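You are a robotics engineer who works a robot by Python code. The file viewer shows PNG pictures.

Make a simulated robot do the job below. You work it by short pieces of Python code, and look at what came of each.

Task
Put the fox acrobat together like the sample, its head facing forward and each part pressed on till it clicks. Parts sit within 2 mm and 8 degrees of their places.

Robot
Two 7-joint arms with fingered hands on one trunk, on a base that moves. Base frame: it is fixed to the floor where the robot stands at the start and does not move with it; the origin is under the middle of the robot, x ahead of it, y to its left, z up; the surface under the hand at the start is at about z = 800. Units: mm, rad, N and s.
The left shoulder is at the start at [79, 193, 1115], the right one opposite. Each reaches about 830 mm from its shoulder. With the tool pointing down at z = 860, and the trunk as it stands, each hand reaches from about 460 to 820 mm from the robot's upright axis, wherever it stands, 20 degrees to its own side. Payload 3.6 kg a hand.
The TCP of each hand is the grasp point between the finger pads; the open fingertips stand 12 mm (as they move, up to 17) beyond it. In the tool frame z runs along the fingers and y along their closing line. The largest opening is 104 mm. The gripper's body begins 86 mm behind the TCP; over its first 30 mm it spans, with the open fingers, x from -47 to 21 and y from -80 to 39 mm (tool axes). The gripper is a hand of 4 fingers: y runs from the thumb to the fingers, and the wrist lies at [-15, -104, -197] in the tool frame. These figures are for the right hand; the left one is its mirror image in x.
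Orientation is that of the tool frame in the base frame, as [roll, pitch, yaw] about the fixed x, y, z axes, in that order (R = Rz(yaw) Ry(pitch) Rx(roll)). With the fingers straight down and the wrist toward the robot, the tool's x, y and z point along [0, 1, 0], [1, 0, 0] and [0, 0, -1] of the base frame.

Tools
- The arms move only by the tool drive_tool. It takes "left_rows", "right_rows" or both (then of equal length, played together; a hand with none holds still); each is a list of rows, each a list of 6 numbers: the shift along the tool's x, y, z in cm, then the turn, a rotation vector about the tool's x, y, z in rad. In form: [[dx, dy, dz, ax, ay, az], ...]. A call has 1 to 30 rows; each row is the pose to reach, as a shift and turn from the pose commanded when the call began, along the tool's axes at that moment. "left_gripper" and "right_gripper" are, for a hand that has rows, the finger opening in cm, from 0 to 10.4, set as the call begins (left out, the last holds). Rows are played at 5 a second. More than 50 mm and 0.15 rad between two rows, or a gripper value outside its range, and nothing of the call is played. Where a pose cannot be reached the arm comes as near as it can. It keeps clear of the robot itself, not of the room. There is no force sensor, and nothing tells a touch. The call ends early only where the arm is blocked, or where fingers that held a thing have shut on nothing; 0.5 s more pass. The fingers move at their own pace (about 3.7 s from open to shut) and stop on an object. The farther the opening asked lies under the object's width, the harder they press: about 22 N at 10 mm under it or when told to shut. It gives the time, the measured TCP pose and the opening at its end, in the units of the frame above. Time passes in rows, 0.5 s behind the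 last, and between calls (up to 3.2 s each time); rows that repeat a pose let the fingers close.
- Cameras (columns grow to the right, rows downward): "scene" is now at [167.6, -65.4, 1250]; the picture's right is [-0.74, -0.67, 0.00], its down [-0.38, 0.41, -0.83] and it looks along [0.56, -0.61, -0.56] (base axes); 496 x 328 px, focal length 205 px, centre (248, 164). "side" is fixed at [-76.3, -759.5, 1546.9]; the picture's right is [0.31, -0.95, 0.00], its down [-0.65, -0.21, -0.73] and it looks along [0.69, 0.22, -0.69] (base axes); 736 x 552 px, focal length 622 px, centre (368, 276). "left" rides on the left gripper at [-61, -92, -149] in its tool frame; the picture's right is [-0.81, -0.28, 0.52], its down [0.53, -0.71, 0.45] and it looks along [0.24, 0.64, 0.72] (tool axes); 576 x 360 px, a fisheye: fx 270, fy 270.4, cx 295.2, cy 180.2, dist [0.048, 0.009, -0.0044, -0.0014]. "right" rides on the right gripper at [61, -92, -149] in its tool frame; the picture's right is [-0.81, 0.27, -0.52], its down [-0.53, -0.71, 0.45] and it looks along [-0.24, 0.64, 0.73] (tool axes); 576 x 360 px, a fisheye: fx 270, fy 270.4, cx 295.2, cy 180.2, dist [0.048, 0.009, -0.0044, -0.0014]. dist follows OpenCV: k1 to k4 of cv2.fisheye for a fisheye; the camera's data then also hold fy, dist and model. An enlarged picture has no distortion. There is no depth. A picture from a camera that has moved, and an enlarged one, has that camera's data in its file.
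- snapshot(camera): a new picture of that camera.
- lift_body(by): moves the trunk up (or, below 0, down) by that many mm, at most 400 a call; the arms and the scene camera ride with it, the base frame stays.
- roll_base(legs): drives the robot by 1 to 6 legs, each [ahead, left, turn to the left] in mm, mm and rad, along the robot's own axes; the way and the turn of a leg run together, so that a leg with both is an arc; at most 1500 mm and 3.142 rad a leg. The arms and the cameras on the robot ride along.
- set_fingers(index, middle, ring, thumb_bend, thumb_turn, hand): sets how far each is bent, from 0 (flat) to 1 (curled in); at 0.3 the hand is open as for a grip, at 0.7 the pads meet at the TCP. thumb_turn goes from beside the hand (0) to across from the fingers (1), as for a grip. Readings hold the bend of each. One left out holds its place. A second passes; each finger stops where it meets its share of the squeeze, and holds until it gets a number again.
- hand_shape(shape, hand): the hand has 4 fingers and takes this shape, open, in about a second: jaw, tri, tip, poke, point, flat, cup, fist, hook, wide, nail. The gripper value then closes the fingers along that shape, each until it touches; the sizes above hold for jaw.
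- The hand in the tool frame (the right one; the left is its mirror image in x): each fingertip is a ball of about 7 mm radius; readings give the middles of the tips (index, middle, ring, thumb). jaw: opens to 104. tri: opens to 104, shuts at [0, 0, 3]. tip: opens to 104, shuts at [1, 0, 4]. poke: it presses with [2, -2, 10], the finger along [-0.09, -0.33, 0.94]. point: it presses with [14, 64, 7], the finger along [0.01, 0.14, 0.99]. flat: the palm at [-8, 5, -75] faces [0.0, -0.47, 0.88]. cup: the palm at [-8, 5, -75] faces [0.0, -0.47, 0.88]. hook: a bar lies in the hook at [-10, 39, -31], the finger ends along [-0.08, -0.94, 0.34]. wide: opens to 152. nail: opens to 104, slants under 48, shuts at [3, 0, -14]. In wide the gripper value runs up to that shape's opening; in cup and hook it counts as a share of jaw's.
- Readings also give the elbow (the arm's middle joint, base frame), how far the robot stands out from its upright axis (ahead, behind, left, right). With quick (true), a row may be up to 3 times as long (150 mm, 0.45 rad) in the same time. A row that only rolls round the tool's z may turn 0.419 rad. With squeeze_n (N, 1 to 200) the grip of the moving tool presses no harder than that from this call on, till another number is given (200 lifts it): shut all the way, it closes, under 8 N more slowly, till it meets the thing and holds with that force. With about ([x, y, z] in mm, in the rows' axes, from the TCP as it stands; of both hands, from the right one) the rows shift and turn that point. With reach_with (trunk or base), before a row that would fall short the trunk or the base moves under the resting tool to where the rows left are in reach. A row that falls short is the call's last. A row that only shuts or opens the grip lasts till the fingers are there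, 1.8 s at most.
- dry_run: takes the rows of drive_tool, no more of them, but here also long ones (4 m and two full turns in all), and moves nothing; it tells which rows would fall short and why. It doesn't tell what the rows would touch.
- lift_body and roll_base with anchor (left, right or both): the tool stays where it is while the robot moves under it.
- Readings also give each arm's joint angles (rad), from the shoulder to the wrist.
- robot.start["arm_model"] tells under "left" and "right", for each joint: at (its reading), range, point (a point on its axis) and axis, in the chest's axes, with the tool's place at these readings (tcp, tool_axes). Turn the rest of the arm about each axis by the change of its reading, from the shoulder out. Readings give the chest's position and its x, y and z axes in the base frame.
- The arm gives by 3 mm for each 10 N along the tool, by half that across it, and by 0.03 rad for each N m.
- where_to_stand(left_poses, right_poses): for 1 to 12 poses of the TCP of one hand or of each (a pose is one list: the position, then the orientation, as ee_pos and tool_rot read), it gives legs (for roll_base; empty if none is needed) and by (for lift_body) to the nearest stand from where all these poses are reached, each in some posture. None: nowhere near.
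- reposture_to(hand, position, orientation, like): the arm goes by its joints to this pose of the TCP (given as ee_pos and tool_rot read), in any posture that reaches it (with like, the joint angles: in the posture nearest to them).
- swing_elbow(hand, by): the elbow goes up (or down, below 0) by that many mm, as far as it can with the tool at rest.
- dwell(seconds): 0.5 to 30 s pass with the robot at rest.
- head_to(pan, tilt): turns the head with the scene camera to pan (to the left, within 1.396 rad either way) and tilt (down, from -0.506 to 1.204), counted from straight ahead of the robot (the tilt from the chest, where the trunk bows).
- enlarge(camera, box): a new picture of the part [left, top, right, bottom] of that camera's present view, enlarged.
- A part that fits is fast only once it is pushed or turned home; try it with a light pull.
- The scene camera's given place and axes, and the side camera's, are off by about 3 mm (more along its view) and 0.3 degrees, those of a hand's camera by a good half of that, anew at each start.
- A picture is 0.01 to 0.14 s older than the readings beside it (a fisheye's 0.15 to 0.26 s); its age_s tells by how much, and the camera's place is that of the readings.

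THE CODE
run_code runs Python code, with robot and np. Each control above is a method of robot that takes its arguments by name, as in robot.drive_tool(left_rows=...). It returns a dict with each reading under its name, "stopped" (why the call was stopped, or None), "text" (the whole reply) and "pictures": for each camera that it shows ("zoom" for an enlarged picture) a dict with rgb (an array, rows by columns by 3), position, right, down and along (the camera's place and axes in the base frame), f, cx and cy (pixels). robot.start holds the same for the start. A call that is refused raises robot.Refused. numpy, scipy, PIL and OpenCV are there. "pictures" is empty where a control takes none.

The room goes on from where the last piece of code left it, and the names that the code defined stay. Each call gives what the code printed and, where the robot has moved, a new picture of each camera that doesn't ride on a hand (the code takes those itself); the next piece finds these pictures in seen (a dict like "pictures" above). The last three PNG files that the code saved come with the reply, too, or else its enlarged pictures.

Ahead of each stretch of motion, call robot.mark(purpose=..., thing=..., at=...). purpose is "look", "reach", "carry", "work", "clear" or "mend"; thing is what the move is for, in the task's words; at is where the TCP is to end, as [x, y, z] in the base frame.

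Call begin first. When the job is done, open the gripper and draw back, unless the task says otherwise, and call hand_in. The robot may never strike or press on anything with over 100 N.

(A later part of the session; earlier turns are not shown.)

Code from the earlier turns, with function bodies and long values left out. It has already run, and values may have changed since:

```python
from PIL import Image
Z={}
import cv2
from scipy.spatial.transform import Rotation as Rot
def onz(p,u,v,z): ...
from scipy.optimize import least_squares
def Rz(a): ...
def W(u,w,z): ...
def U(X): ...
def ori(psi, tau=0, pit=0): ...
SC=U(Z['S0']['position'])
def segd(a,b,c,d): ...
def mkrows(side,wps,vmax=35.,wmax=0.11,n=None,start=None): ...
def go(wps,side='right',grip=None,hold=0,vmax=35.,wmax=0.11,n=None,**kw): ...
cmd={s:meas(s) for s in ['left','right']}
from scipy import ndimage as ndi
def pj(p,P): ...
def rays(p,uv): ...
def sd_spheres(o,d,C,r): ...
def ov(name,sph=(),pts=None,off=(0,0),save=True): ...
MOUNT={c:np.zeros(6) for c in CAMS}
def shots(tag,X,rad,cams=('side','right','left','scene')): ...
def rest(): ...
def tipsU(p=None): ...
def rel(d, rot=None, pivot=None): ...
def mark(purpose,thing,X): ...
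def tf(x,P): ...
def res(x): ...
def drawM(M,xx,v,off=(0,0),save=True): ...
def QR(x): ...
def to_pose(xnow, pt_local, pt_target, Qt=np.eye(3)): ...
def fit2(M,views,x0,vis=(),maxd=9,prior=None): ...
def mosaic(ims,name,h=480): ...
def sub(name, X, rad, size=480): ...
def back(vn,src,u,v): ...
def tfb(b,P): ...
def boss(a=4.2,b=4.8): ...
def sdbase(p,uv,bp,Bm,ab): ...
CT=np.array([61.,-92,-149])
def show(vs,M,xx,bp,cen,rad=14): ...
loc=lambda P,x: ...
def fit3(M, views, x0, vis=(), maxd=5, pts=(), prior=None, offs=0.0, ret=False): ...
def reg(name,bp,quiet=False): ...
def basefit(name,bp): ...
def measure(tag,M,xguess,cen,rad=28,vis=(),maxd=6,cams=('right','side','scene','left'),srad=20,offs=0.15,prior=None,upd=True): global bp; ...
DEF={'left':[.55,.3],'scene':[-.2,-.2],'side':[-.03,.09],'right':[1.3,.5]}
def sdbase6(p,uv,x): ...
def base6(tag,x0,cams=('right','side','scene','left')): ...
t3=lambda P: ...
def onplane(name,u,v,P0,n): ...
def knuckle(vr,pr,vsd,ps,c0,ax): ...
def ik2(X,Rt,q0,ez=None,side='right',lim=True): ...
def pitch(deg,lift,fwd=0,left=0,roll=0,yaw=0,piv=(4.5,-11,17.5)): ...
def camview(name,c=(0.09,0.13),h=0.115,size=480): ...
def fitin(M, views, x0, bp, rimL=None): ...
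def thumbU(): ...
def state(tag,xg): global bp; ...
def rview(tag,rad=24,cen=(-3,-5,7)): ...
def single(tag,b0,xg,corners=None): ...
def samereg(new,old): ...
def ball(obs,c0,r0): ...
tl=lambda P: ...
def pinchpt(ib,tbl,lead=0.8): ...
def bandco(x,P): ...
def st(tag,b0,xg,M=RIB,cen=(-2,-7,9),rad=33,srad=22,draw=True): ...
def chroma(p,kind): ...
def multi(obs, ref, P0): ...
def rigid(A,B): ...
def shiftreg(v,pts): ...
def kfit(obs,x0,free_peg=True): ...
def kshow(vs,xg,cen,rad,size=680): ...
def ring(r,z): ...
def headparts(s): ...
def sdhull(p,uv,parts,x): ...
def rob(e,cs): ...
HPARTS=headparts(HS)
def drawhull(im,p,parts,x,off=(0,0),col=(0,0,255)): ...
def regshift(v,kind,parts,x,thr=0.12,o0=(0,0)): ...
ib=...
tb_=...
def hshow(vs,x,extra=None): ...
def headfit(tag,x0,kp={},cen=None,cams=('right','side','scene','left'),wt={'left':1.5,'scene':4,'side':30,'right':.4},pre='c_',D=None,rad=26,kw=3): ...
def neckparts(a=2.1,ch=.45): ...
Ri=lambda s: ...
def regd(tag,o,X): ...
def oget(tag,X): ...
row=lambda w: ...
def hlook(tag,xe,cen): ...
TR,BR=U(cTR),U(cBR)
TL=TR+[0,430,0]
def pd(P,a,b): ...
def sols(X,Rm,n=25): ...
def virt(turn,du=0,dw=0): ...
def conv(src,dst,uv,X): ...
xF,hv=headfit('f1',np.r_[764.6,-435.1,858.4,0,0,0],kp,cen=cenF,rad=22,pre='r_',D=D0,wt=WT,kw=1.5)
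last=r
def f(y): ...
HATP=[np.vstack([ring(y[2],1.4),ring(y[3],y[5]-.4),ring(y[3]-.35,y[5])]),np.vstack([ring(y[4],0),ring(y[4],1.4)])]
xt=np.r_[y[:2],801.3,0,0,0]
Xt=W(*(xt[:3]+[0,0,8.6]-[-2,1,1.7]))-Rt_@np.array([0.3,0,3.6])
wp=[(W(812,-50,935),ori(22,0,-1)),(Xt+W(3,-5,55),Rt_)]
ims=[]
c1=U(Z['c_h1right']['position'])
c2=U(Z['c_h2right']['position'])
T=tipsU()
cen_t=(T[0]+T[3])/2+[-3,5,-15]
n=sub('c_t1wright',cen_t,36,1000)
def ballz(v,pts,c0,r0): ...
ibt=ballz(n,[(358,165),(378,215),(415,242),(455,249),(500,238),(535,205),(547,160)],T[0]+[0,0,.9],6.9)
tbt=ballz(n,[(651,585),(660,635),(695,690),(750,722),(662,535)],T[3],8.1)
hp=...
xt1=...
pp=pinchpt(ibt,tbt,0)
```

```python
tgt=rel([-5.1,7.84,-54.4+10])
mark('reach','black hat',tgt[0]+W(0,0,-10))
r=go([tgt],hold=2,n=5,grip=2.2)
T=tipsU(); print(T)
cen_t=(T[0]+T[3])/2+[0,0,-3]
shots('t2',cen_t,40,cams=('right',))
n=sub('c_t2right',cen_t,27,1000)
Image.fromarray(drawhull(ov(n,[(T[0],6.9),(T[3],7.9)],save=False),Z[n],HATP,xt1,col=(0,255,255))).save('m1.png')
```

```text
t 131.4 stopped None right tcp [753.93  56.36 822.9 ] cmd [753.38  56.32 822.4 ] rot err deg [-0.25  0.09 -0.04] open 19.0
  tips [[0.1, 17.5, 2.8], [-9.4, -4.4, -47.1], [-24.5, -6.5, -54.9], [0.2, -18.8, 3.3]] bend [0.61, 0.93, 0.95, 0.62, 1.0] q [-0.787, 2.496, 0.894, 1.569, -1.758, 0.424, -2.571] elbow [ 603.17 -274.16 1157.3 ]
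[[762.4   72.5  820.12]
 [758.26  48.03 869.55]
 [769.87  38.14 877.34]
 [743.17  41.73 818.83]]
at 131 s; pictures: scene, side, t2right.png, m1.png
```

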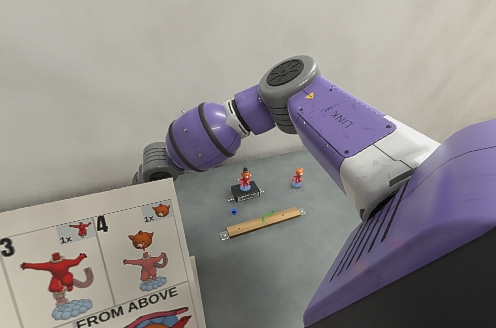

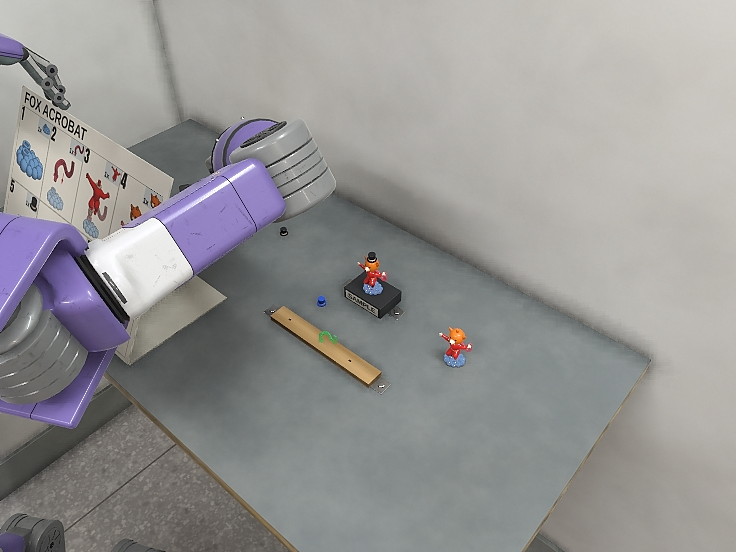

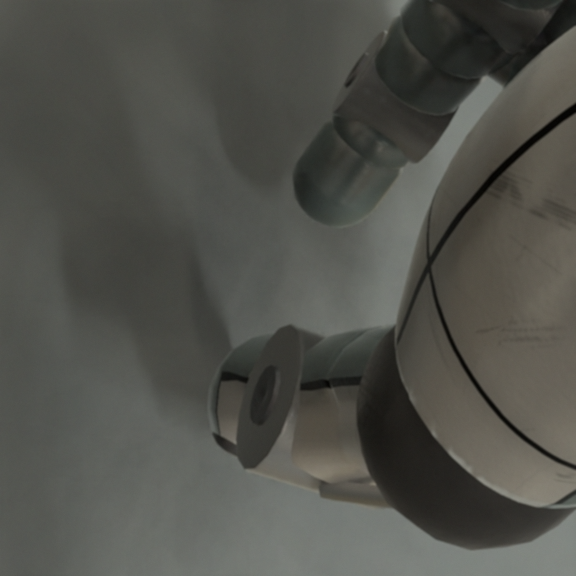

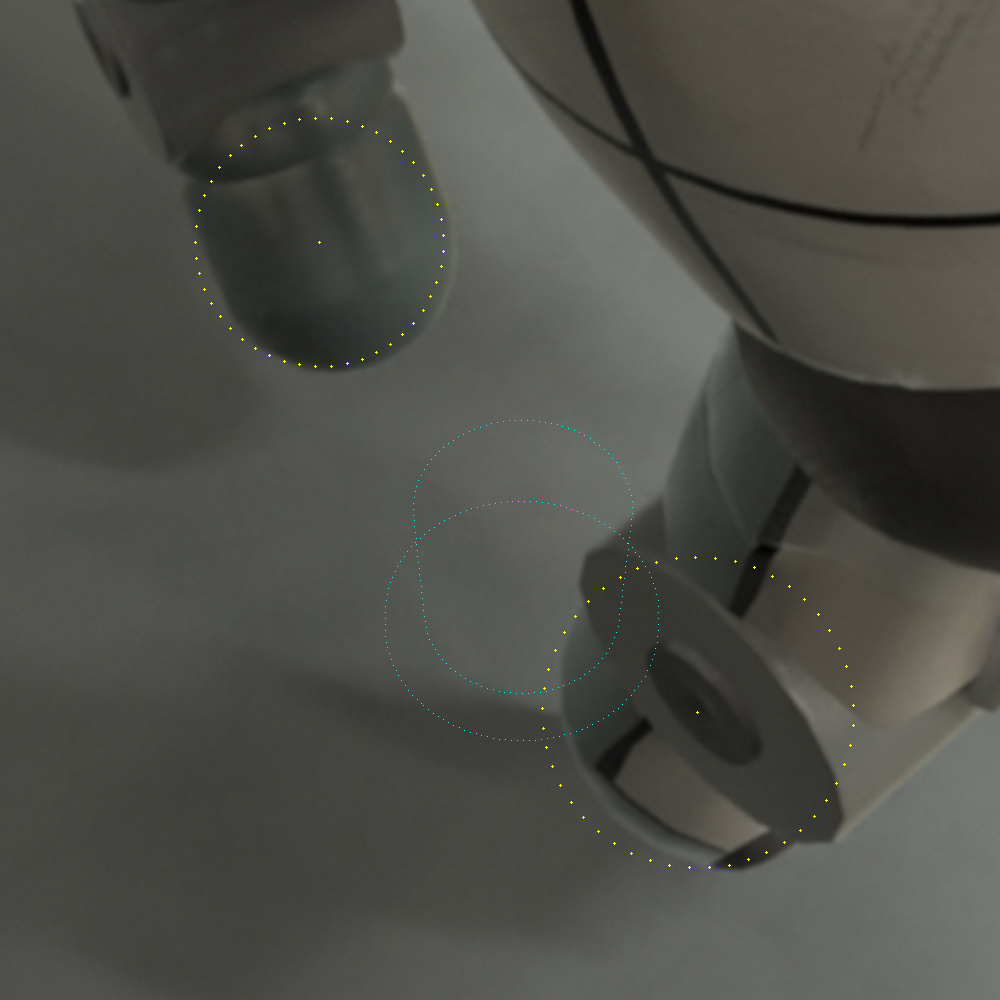

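```python
ps=robot.snapshot(camera='side')['pictures']['side']
g=U(onz(ps,284,232,807)); print(g)
shots('t3',g,25,cams=('side',))
Image.fromarray(Z[sub('c_t3side',g,14,680)]['rgb']).save('m1.png')
pr=robot.snapshot(camera='right')['pictures']['right']; print(pj(pr,g))
im=cv2.resize(np.asarray(pr['rgb']).astype(np.uint8),None,fx=2,fy=2,interpolation=cv2.INTER_CUBIC); Image.fromarray(im).save('m2.png')
psn=robot.snapshot(camera='scene')['pictures']['scene']; print(pj(psn,g))
pl=robot.snapshot(camera='left')['pictures']['left']; print(pj(pl,g),U(pl['position']))
im=cv2.resize(np.asarray(pl['rgb']).astype(np.uint8),None,fx=2,fy=2,interpolation=cv2.INTER_CUBIC); Image.fromarray(im).save('m3.png')
```

```text
[806.38 -22.99 807.  ]
[359.15 329.94]
[168.61 206.44]
[372.34 136.52] [ 387.4   16.  1297.4]
at 131 s; pictures: m1.png, m2.png, m3.png
```

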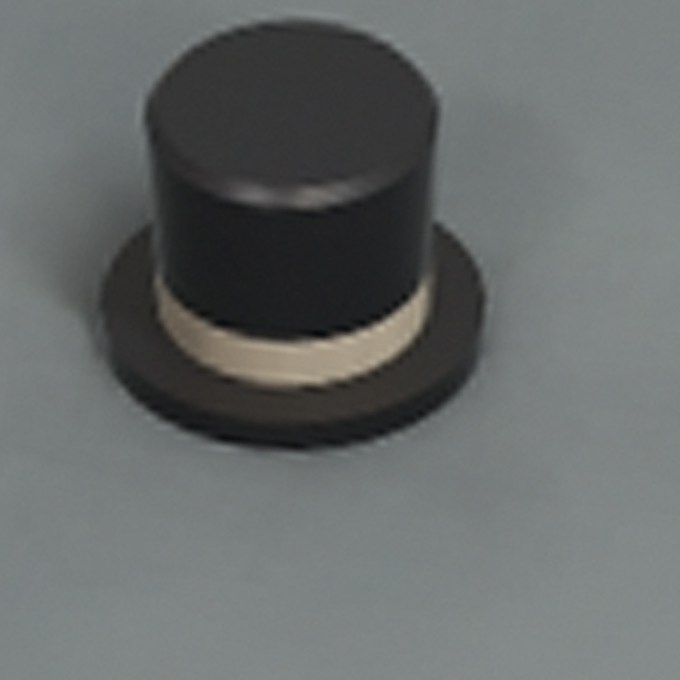

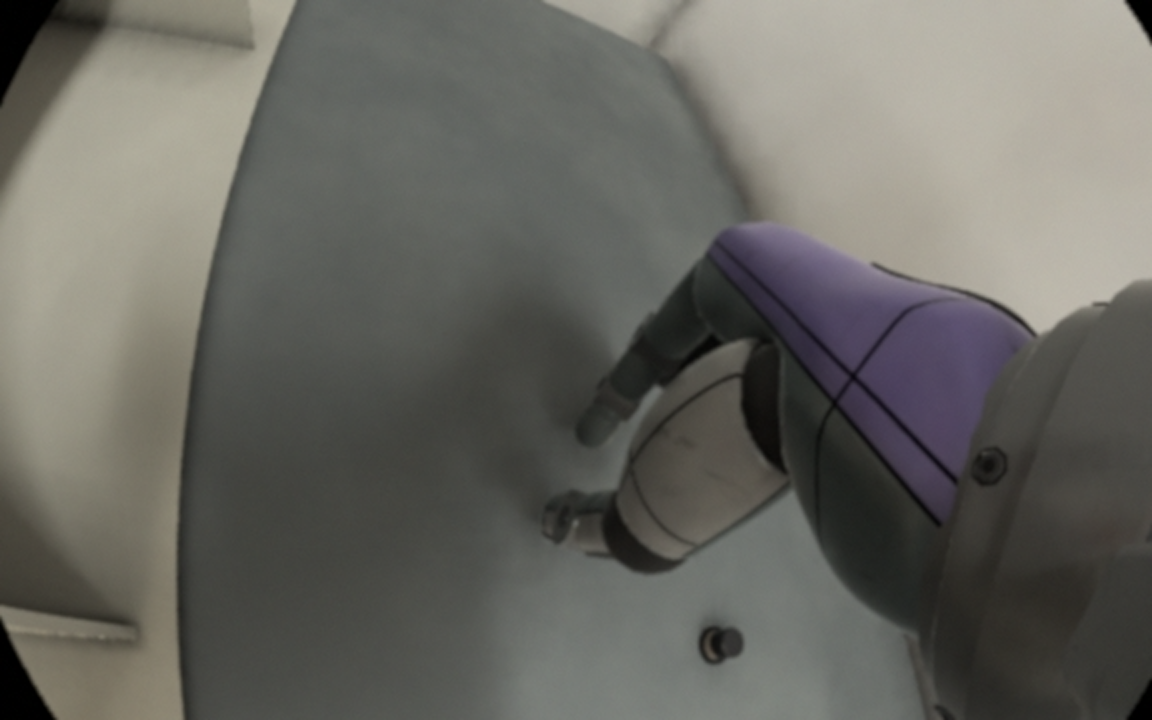

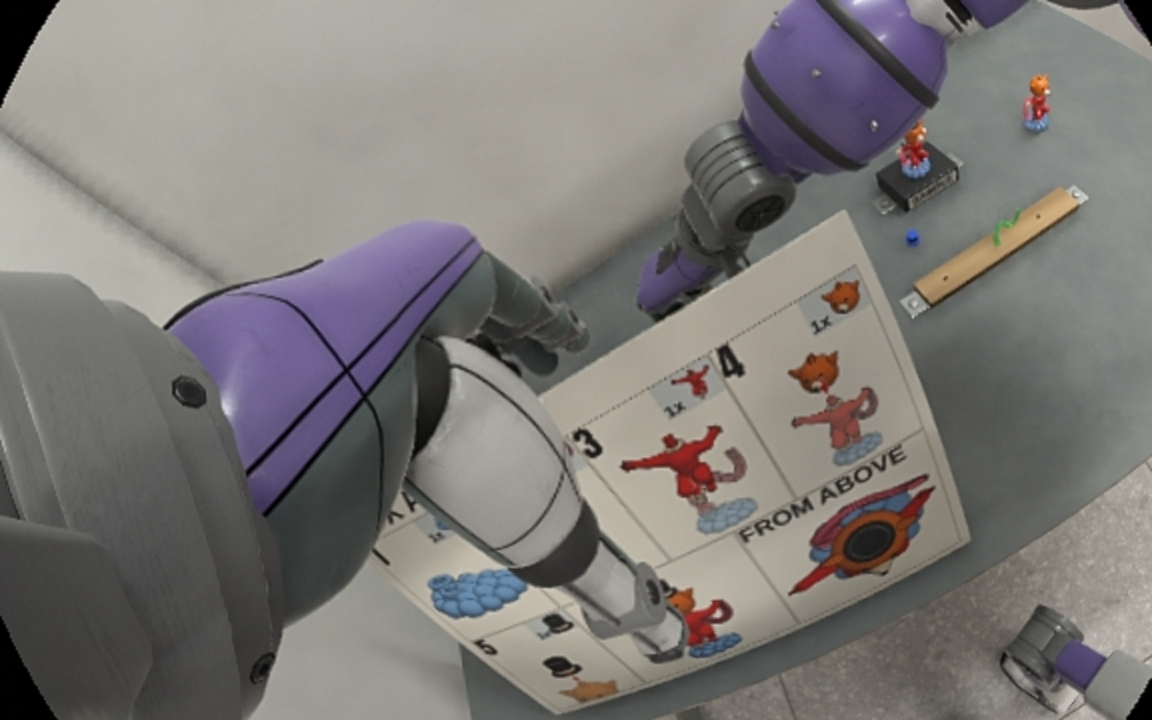

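```python
g=np.array([808.,-17,807])
shots('t3',g,25,cams=('side','right'))
ims=[Z[sub('c_t3'+c,g,14,680)]['rgb'] for c in ('right','side')]
mosaic(ims,'m1.png',680)
def hatcont(v,thr=None):
    a=ndi.gaussian_filter(Z[v]['rgb'].astype(float).mean(2),1.5); bg=np.median(a); m=ndi.binary_fill_holes(a<(thr or 0.70)*bg).astype(np.uint8)
    c=max(cv2.findContours(m,cv2.RETR_EXTERNAL,cv2.CHAIN_APPROX_NONE)[0],key=cv2.contourArea); return c[::8,0].astype(float)+.5
for c,zz in (('side',801.3),('right',800.5),('right',None)):
    C=hatcont('v_c_t3'+c); y=np.r_[g[:2],801]
    for cs in (2,.5,.2): y=least_squares(lambda y:rob(sdhull(Z['v_c_t3'+c],C,HATP,np.r_[y[:2],zz or y[2],0,0,0]),cs),y).x
    print(c,zz,y)
    if zz==800.5: xt3=np.r_[y[:2],zz,0,0,0]
n='v_c_t2right'
ibt=ballz(n,[(213,270),(238,328),(280,360),(335,372),(390,358),(435,320),(457,255)],np.r_[T[0][:2],819.6],6.9)
tbt=ballz(n,[(562,690),(575,750),(615,820),(690,862),(575,635)],np.r_[T[3][:2],818.9],8.1)
pp=pinchpt(ibt,tbt,0); print(pp,'old hat offset',xt1[:3]+[0,0,8.6]-pp,'new',xt3[:3]+[0,0,8.6]-pp)
for psi in (58,45):
    Rm=ori(psi,0,-1.5); q,e,P=ik2(W(808,-17,812),Rm,np.array(last['right_joint angles'])); print(q,e,P[3],segd(P[3],P[5],TR,BR),min(segd(P[3],P[5],SC,g),segd(P[1],P[3],SC,g)))
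```

```text
side 801.3 [809.63 -15.98 801.  ]
right 800.5 [811.15 -14.74 801.  ]
right None [811.33 -14.77 800.32]
[762.7   71.79   6.88] 0.03
[744.43  40.62   8.36] 0.1
[753.82  56.63 819.56] old hat offset [  1.91   0.42 -10.46] new [ 57.33 -71.37 -10.46]
[-0.91  2.31  1.05  1.47 -1.57  0.46 -2.99] 9.041312753050411 [ 599.06 -329.74 1123.91] 168.00048681390342 2.792471552873531
[-0.8   2.37  0.86  1.52 -1.83  0.43 -2.46] 0.011725847752916359 [ 601.29 -315.15 1148.32] 153.96110343031543 26.722366783157632
at 131 s; pictures: t3side.png, t3right.png, m1.png
```

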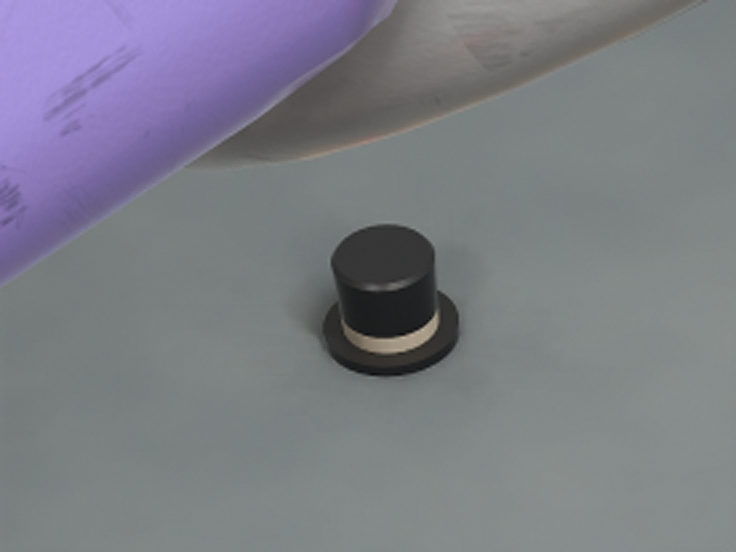

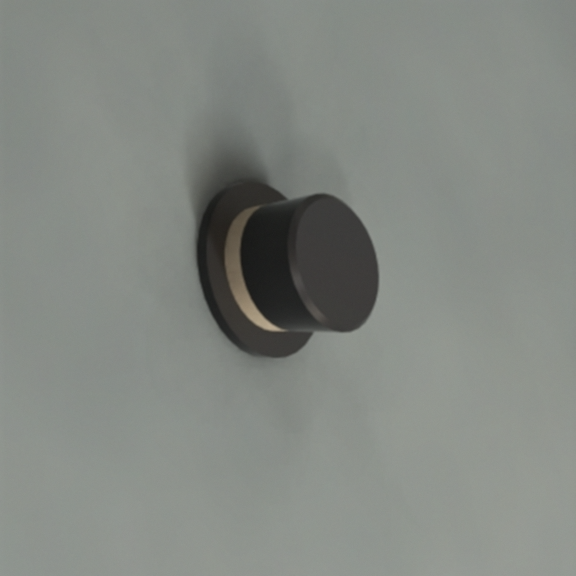

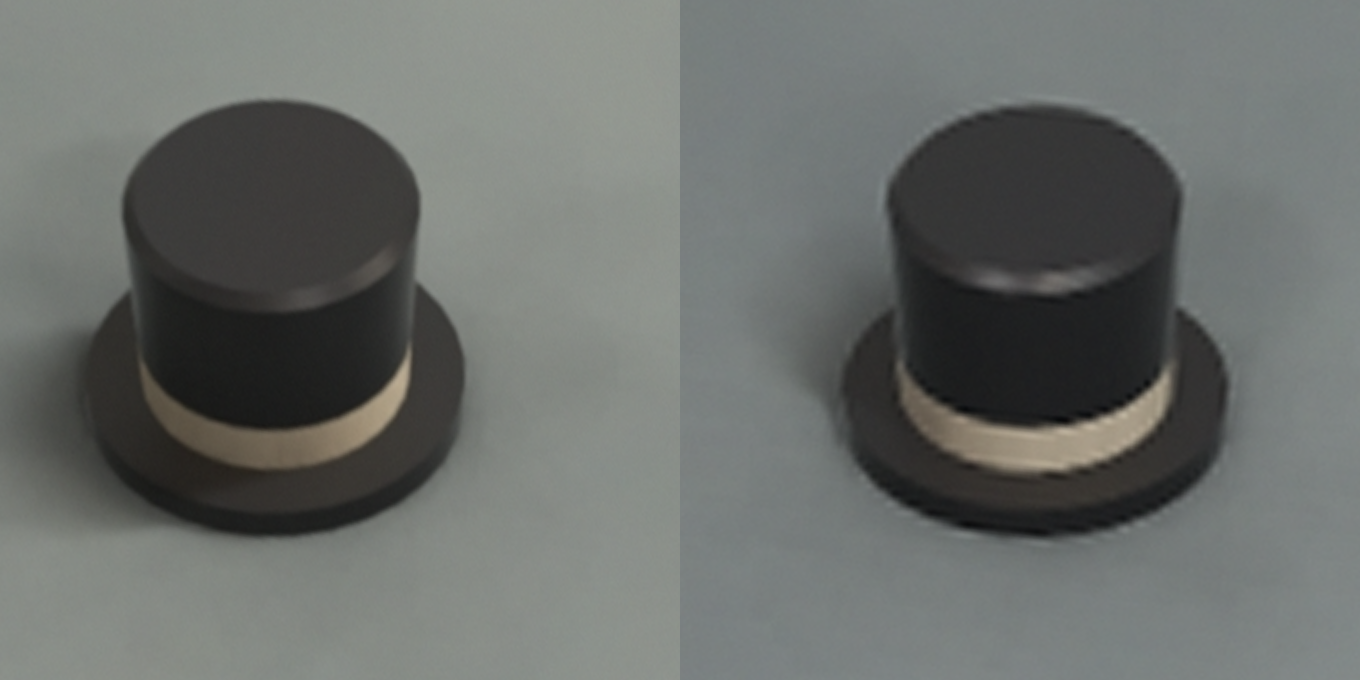

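```python
d=xt3[:3]+[0,0,8.6]-pp
tgt=rel(d+[0,0,10],[0,0,-23],pp); mid=rel(d*[0.85,0.85,1]+[0,0,24],[0,0,-20],pp)
q,e,P=ik2(*tgt,np.array(last['right_joint angles'])); print(q,e,P[3],segd(P[3],P[5],TR,BR))
mark('reach','black hat',tgt[0]+W(0,0,-10))
r=go([mid,tgt],hold=2,vmax=25)
T=tipsU(); print(T)
cen_t=(T[0]+T[3])/2+[0,0,-3]
shots('t4',cen_t,40,cams=('right',))
n=sub('c_t4right',cen_t,27,1000)
Image.fromarray(ov(n,[(T[0],6.9),(T[3],7.9)],save=False)).save('m1.png')
```

```text
[-0.81  2.37  0.92  1.56 -2.03  0.58 -2.14] 0.03344485172353577 [ 601.67 -313.76 1147.86] 139.8124109033886
t 133.3 stopped None right tcp [812.57 -13.47 821.7 ] cmd [811.11 -14.88 821.94] rot err deg [-0.32  0.16 -0.07] open 19.3
  tips [[0.1, 17.5, 2.8], [-9.4, -4.4, -47.1], [-24.5, -6.5, -54.9], [0.2, -18.8, 3.3]] bend [0.61, 0.93, 0.95, 0.62, 1.0] q [-0.801, 2.388, 0.899, 1.546, -2.021, 0.564, -2.135] elbow [ 603.51 -307.49 1153.2 ]
[[825.52  -3.94 818.79]
 [812.05 -24.86 868.19]
 [818.89 -38.48 876.  ]
 [795.85 -24.81 817.42]]
at 133 s; pictures: scene, side, t4right.png, m1.png
```

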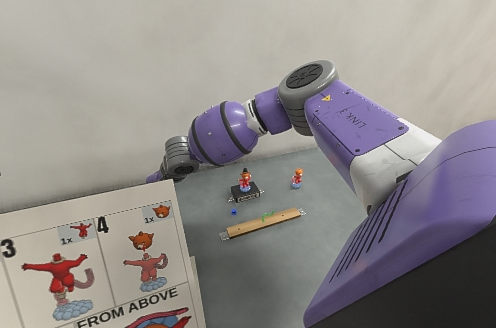

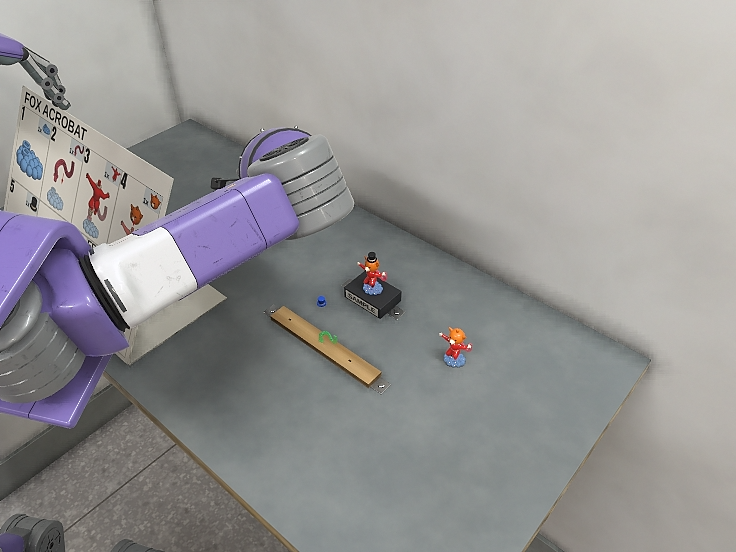

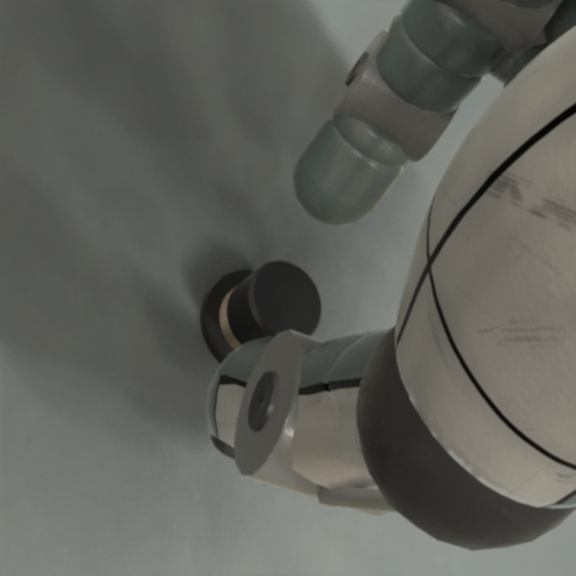

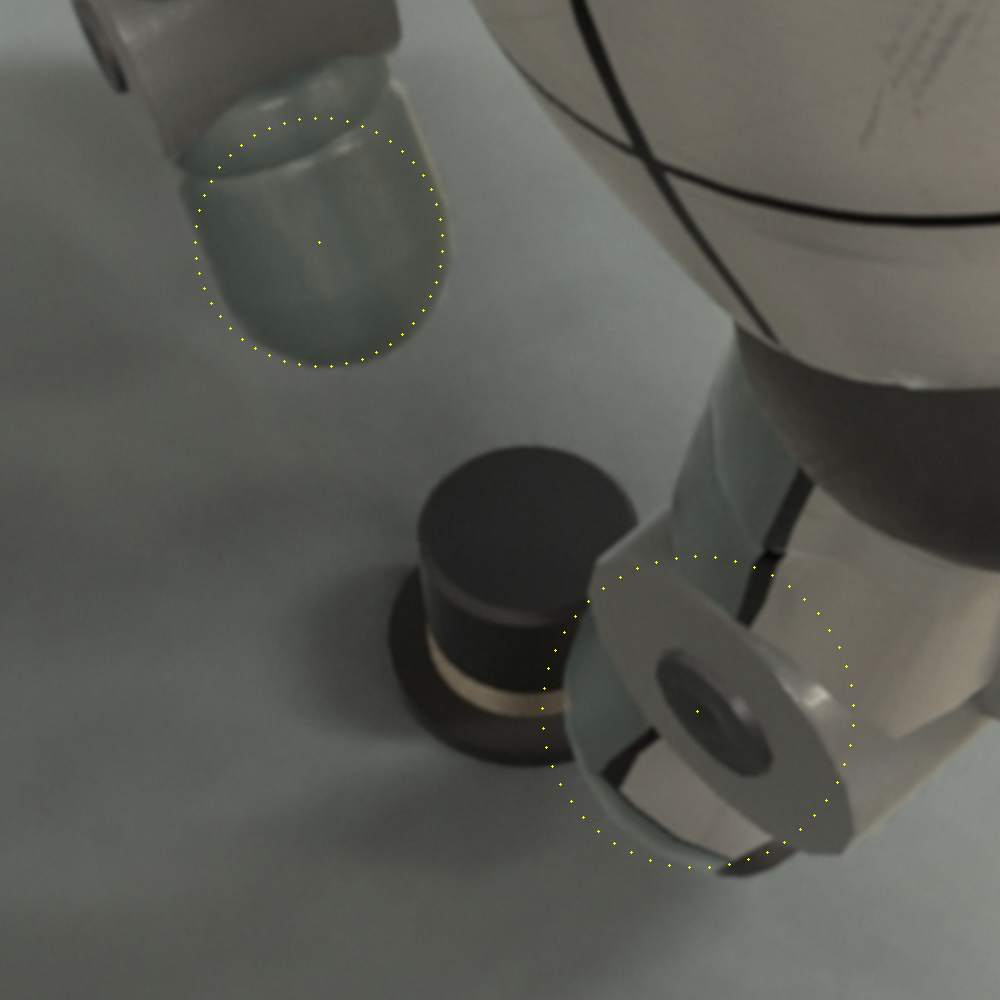

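```python
print(U(rest()[0]))
ibt=ballz(n,[(208,262),(235,322),(278,355),(330,367),(385,354),(430,315),(452,250)],np.r_[T[0][:2],818.4],6.9)
tbt=ballz(n,[(565,700),(577,755),(620,828),(695,868),(575,645)],np.r_[T[3][:2],817.7],8.1)
hp=np.array([(418,530),(435,487),(475,457),(530,445),(585,458),(622,488),(637,520),(420,560),(400,595),(388,640),(398,688),(430,730),(480,758),(530,767),(570,762)],float)
pp=pinchpt(ibt,tbt,0); Rp=Rz(np.radians(35)).T
for zz in (800.5,799.7,None):
    s=least_squares(lambda y:sdhull(Z[n],hp,HATP,np.r_[y[:2],zz or y[2],0,0,0]),xt3[:3]); h=np.r_[s.x[:2],zz or s.x[2]]; print(h,np.std(s.fun).round(2),h-pp,Rp@(h-pp))
```

```text
[811.23 -14.15 821.17]
[825.76  -4.48   6.85] 0.01
[796.11 -26.44   8.35] 0.1
[810.72 -15.97 800.5 ] 0.07 [ -0.61  -0.8  -17.86] [ -0.96  -0.3  -17.86]
[811.28 -15.94 799.7 ] 0.06 [ -0.06  -0.77 -18.66] [ -0.49  -0.6  -18.66]
[811.93 -15.91 798.76] 0.05 [  0.59  -0.74 -19.6 ] [  0.06  -0.95 -19.6 ]
at 133 s; pictures: none, as the robot has not moved
```

```python
tgt=rel([0.2,-0.5,-9.5])
mark('reach','black hat',tgt[0])
r=go([tgt],hold=2,n=3,grip=1.75)
T=tipsU(); print(T,U(rest()[0]))
cen_t=(T[0]+T[3])/2+[0,0,-1]
shots('t5',cen_t,36,cams=('right',))
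n=sub('c_t5right',cen_t,25,1000)
Image.fromarray(np.clip(Z[n]['rgb']*1.5,0,255).astype(np.uint8)).save('m1.png')
```

```text
t 134.4 stopped None right tcp [812.54 -15.21 813.3 ] cmd [811.31 -15.38 812.44] rot err deg [-0.32  0.16 -0.01] open 16.7
  tips [[-0.3, 16.4, 3.8], [-9.4, -4.4, -47.1], [-24.5, -6.5, -54.9], [-0.2, -17.0, 2.4]] bend [0.62, 0.93, 0.95, 0.63, 1.0] q [-0.82, 2.391, 0.895, 1.536, -2.042, 0.55, -2.119] elbow [ 604.33 -305.3  1148.4 ]
[[826.12  -4.72 809.79]
 [813.24 -24.69 860.2 ]
 [820.06 -38.32 868.01]
 [798.76 -23.92 810.37]] [812.47 -13.98 813.18]
at 134 s; pictures: scene, side, t5right.png, m1.png
```

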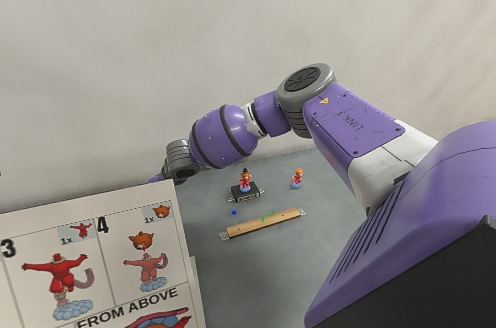

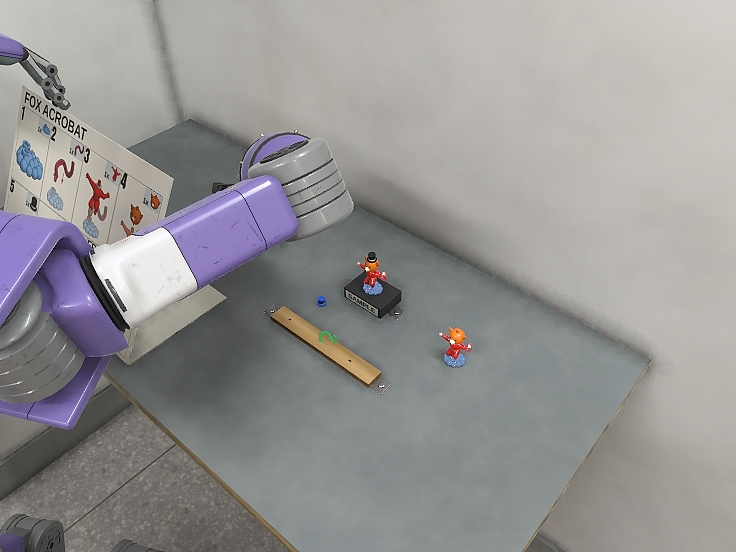

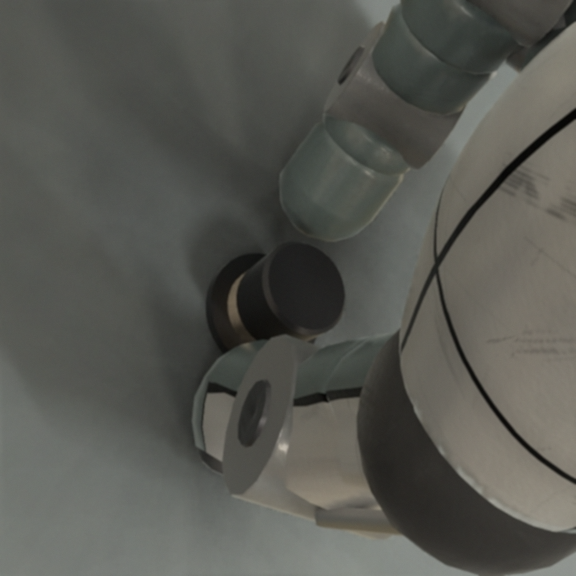

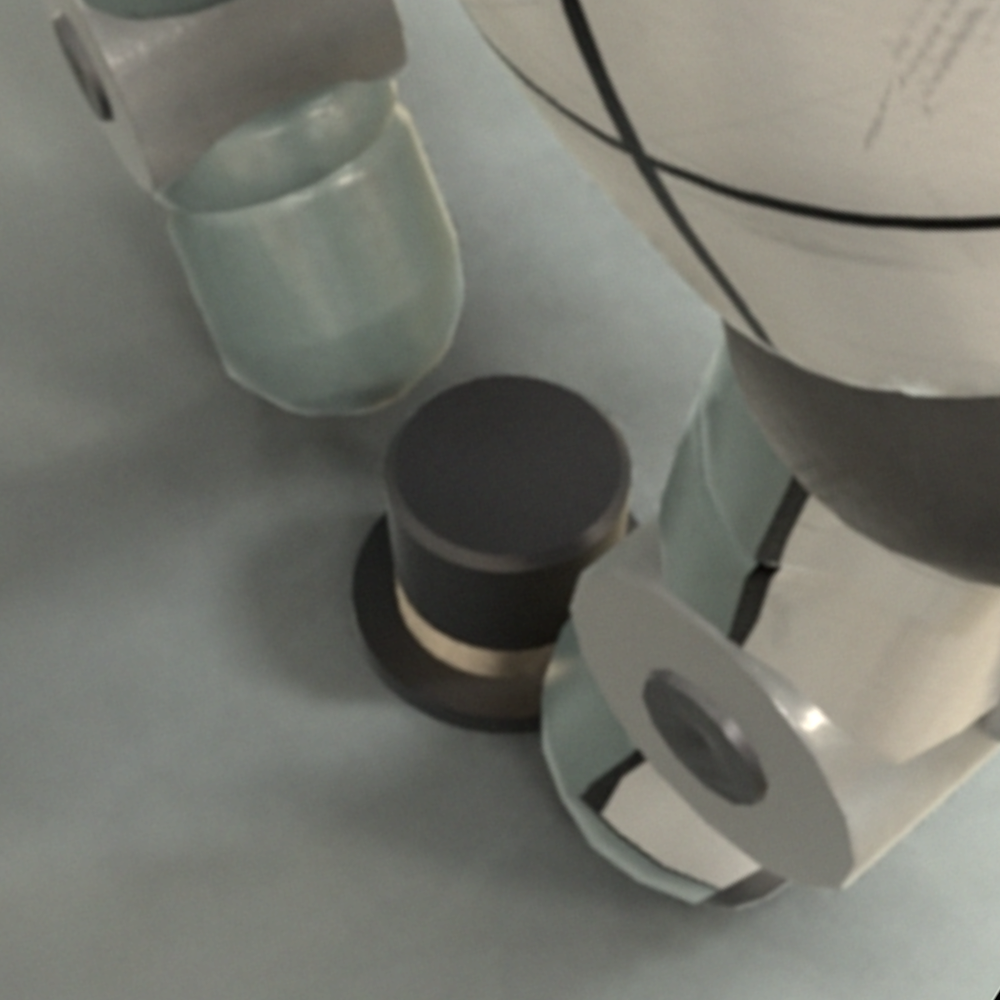

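```python
ibt=ballz(n,[(200,305),(228,372),(280,407),(335,415),(390,403),(440,360),(463,290)],np.r_[T[0][:2],810.1],6.9)
tbt=ballz(n,[(541,720),(552,780),(592,850),(690,903),(552,660)],np.r_[T[3][:2],809.7],8.1)
hp=np.array([(385,468),(403,423),(450,387),(510,375),(570,388),(612,423),(631,468),(388,510),(365,545),(352,595),(362,645),(398,692),(450,723),(505,733),(538,731)],float)
pp=pinchpt(ibt,tbt,0)
for zz in (801.5,800.7,None):
    s=least_squares(lambda y:sdhull(Z[n],hp,HATP,np.r_[y[:2],zz or y[2],0,0,0]),xt3[:3]); h=np.r_[s.x[:2],zz or s.x[2]]; print(h,np.std(s.fun).round(2),Rp@(h-pp),Rp@(ibt[:3]-h),Rp@(tbt[:3]-h))
```

```text
[825.49  -5.2    6.9 ] 0.06
[798.73 -24.97   8.37] 0.08
[811.28 -14.77 801.5 ] 0.09 [-0.99  0.72 -8.71] [17.13 -0.31  8.6 ] [-16.14  -1.16   8.2 ]
[811.87 -14.74 800.7 ] 0.07 [-0.49  0.42 -9.51] [16.63 -0.01  9.4 ] [-16.63  -0.85   9.  ]
[812.95 -14.67 799.22] 0.06 [  0.43  -0.15 -10.99] [15.71  0.56 10.88] [-17.56  -0.28  10.48]
at 134 s; pictures: none, as the robot has not moved
```

```python
tgt=rel([-0.1,0.15,-1.0])
mark('reach','black hat',tgt[0])
r=go([tgt],grip=0,n=1,hold=6,squeeze_n=6)
T=tipsU(); print(T,U(rest()[0]))
shots('t6',cen_t,36,cams=('right',))
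n=sub('c_t6right',cen_t,25,1000)
Image.fromarray(np.clip(Z[n]['rgb']*1.5,0,255).astype(np.uint8)).save('m1.png')
```

```text
t 136.2 stopped None right tcp [812.23 -15.24 813.2 ] cmd [811.21 -15.23 811.44] rot err deg [-0.32  0.16 -0.01] open 4.0
  tips [[2.1, 10.4, 4.3], [-8.2, -4.3, -56.0], [-25.2, -5.9, -64.0], [0.4, -12.2, 3.4]] bend [0.66, 0.99, 1.0, 0.68, 1.0] q [-0.82, 2.393, 0.894, 1.536, -2.042, 0.55, -2.119] elbow [ 604.33 -305.3  1148.4 ]
[[819.55  -6.18 808.97]
 [812.15 -23.73 868.94]
 [820.48 -38.62 876.96]
 [802.06 -20.62 809.33]] [812.18 -13.94 813.03]
at 136 s; pictures: scene, side, t6right.png, m1.png
```

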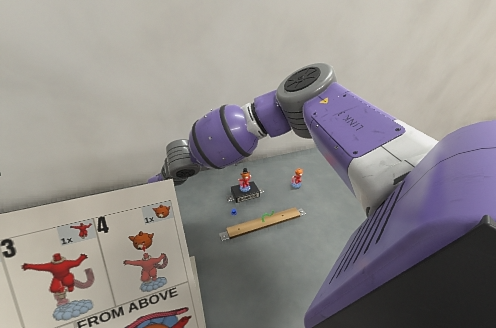

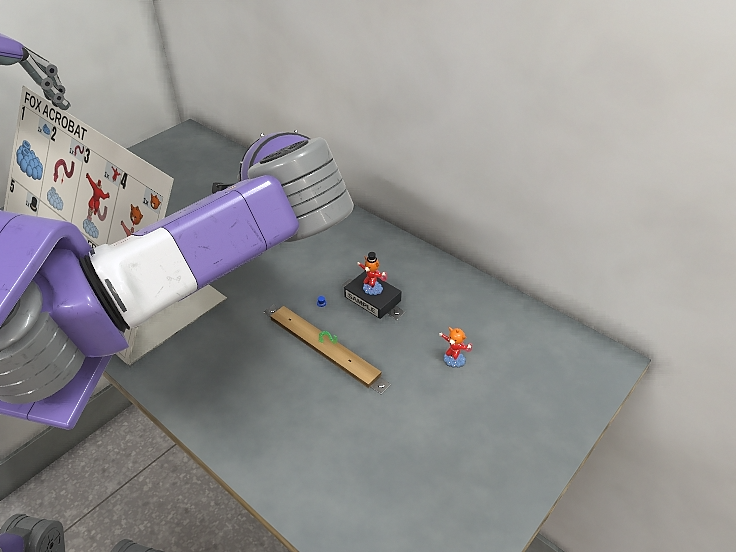

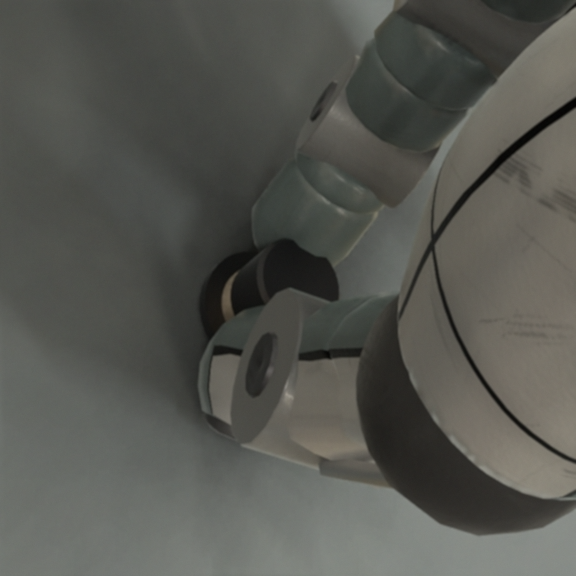

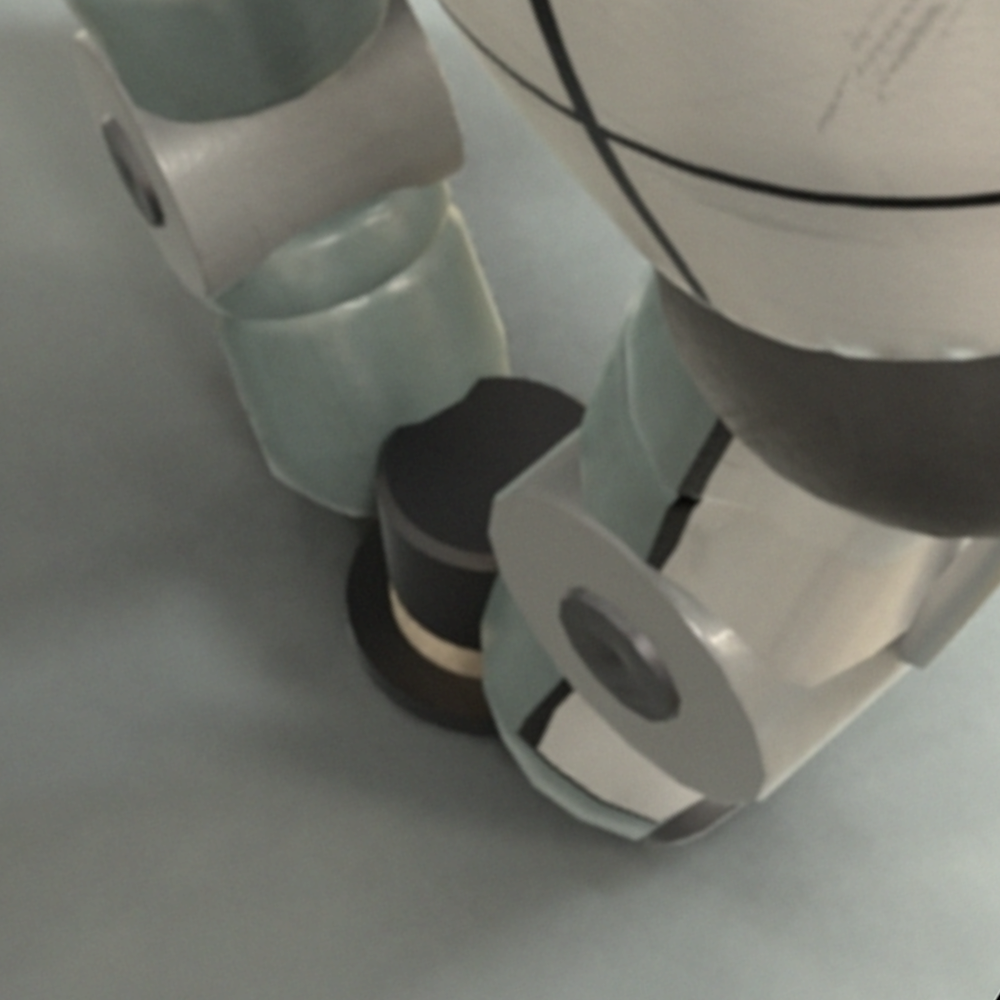

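```python
hp=np.array([(378,468),(392,432),(505,377),(560,390),(582,405),(381,515),(358,550),(346,598),(356,648),(392,695),(444,726),(495,735)],float)
s=least_squares(lambda y:sdhull(Z[n],hp,HATP,np.r_[y[:2],801,0,0,0]),xt3[:2]); xt6=np.r_[s.x,801,0,0,0]; print(xt6,np.std(s.fun))
Xr,Rr=rest(); hat_tool=Rr.T@(W(*xt6[:3])-Xr); print('hat base in tool',hat_tool)
shots('f2',[766,-432,835],48,cams=('side','scene','left'))
for c in ('side','scene','left'):
    try: regshift(sub('c_f2'+c,xF[:3],26,680),'orange',HPARTS,xF,thr=0.15,o0=DEF[c])
    except Exception as e: print(c,e)
Rp_=ori(-45,0,-1.5); PEG=tf(xF,[0,0,14.59]); print(PEG)
Xp=W(*(PEG+[0,0,7]-[-2.5,1.5,1.2]))-Rp_@hat_tool
X0,Rc=cmd['right']
wp=[(X0+W(0,-8,55),ori(32,0,-1.5)),(W(792,-190,958),ori(2,0,-1.5)),(W(775,-340,956),ori(-28,0,-1.5)),(Xp+W(1,8,28),ori(-43,0,-1.5)),(Xp,Rp_)]
rows=mkrows('right',wp,35,0.12); q=np.array(last['right_joint angles'])
for r_ in rows:
    Xi=X0+Rc@(np.array(r_[:3])*10); Ri_=Rc@Rot.from_rotvec(r_[3:]).as_matrix(); q,e,P=ik2(Xi,Ri_,q); cam=U(Xi+Ri_@CT)
    print(U(Xi).round(),q.round(2),round(e,1),'el',P[3].round(),'card',round(min(segd(P[3],P[5],TR,BR),segd(P[1],P[3],TR,BR))),'cam',round(min(pd(cam,TR,TL),pd(cam,TR,BR))))
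print(robot.dry_run(right_rows=rows)['text'])
```

```text
[811.47 -14.43 801.     0.     0.     0.  ] 0.09715687870758158
hat base in tool [ 0.06 -1.15 12.  ]
v_c_f2side [0.04 0.03] 913 0.37
v_c_f2scene [ 0.78 -0.32] 690 0.52
v_c_f2left [-0.74  0.66] 716 0.49
[ 764.58 -435.16  872.99]
[811. -15. 813.] [-0.82  2.39  0.9   1.54 -2.05  0.55 -2.11] 0.0 el [ 602. -309. 1148.] card 140 cam 157
[811. -15. 817.] [-0.81  2.38  0.9   1.54 -2.04  0.55 -2.12] 0.0 el [ 601. -309. 1150.] card 140 cam 155
[811. -16. 823.] [-0.8   2.38  0.9   1.55 -2.03  0.56 -2.13] 0.0 el [ 600. -311. 1153.] card 139 cam 151
[811. -16. 831.] [-0.78  2.37  0.9   1.56 -2.01  0.57 -2.13] 0.0 el [ 599. -313. 1158.] card 138 cam 145
[811. -18. 841.] [-0.75  2.37  0.9   1.58 -1.99  0.59 -2.14] 0.0 el [ 598. -316. 1163.] card 138 cam 139
[811. -20. 853.] [-0.73  2.36  0.9   1.59 -1.98  0.62 -2.14] 0.0 el [ 596. -320. 1168.] card 138 cam 133
[811. -23. 865.] [-0.7   2.34  0.9   1.61 -1.96  0.65 -2.14] 0.0 el [ 594. -324. 1174.] card 138 cam 128
[811. -29. 878.] [-0.66  2.32  0.9   1.64 -1.95  0.69 -2.13] 0.0 el [ 590. -331. 1181.] card 139 cam 122
[809. -45. 895.] [-0.62  2.28  0.9   1.68 -1.95  0.74 -2.1 ] 0.0 el [ 584. -345. 1188.] card 142 cam 116
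[807. -68. 912.] [-0.55  2.22  0.89  1.74 -1.96  0.81 -2.06] 0.0 el [ 575. -365. 1194.] card 147 cam 112
[803. -97. 930.] [-0.49  2.14  0.88  1.81 -1.97  0.9  -2.02] 0.0 el [ 562. -388. 1197.] card 155 cam 111
[ 799. -131.  945.] [-0.42  2.06  0.87  1.86 -1.98  0.99 -1.98] 0.0 el [ 548. -412. 1196.] card 168 cam 115
[ 795. -164.  955.] [-0.36  1.98  0.86  1.91 -2.    1.09 -1.95] 0.0 el [ 534. -433. 1190.] card 182 cam 124
[ 791. -194.  958.] [-0.32  1.9   0.86  1.94 -2.02  1.16 -1.91] 0.0 el [ 521. -451. 1182.] card 194 cam 136
[ 788. -224.  958.] [-0.3   1.84  0.85  1.96 -2.06  1.24 -1.87] 0.0 el [ 510. -465. 1171.] card 206 cam 149
[ 784. -253.  958.] [-0.27  1.77  0.84  1.98 -2.09  1.31 -1.84] 0.0 el [ 498. -478. 1160.] card 218 cam 164
[ 781. -283.  957.] [-0.25  1.7   0.85  1.99 -2.12  1.39 -1.81] 0.0 el [ 487. -488. 1148.] card 232 cam 182
[ 778. -310.  957.] [-0.23  1.65  0.85  1.98 -2.15  1.45 -1.79] 0.0 el [ 477. -497. 1137.] card 246 cam 201
[ 775. -336.  956.] [-0.22  1.6   0.86  1.97 -2.17  1.51 -1.78] 0.0 el [ 468. -504. 1126.] card 260 cam 219
[ 773. -360.  954.] [-0.21  1.55  0.87  1.96 -2.2   1.54 -1.78] 0.0 el [ 460. -509. 1117.] card 275 cam 238
[ 772. -384.  947.] [-0.21  1.51  0.88  1.94 -2.24  1.56 -1.78] 0.0 el [ 451. -514. 1106.] card 289 cam 257
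[ 770. -404.  938.] [-0.22  1.47  0.88  1.92 -2.27  1.57 -1.77] 0.0 el [ 444. -518. 1098.] card 301 cam 274
[ 769. -419.  929.] [-0.23  1.44  0.87  1.9  -2.29  1.56 -1.76] 0.0 el [ 439. -520. 1092.] card 310 cam 287
[ 769. -428.  920.] [-0.23  1.43  0.86  1.88 -2.31  1.55 -1.75] 0.0 el [ 436. -521. 1089.] card 315 cam 295
[ 768. -432.  913.] [-0.24  1.43  0.85  1.88 -2.32  1.54 -1.73] 0.0 el [ 434. -521. 1088.] card 316 cam 299
[ 768. -435.  906.] [-0.25  1.42  0.84  1.87 -2.33  1.53 -1.72] 0.0 el [ 434. -522. 1087.] card 317 cam 301
[ 768. -436.  900.] [-0.26  1.42  0.82  1.87 -2.33  1.52 -1.7 ] 0.0 el [ 433. -522. 1086.] card 317 cam 303
[ 768. -437.  895.] [-0.26  1.42  0.81  1.87 -2.34  1.5  -1.69] 0.0 el [ 433. -522. 1086.] card 317 cam 304
[ 768. -437.  892.] [-0.27  1.42  0.81  1.86 -2.34  1.5  -1.68] 0.0 el [ 433. -522. 1086.] card 317 cam 305
[ 768. -437.  891.] [-0.27  1.42  0.8   1.86 -2.34  1.49 -1.68] 0.0 el [ 433. -522. 1086.] card 317 cam 305
every row is in reach
right fingertips at the last pose, as now bent (base frame): [[546.0, -707.0, 887.0], [531.0, -696.0, 947.0], [515.0, -700.0, 955.0], [536.0, -687.0, 888.0]]
at 136 s; pictures: scene, side, f2side.png, f2scene.png, f2left.png
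```

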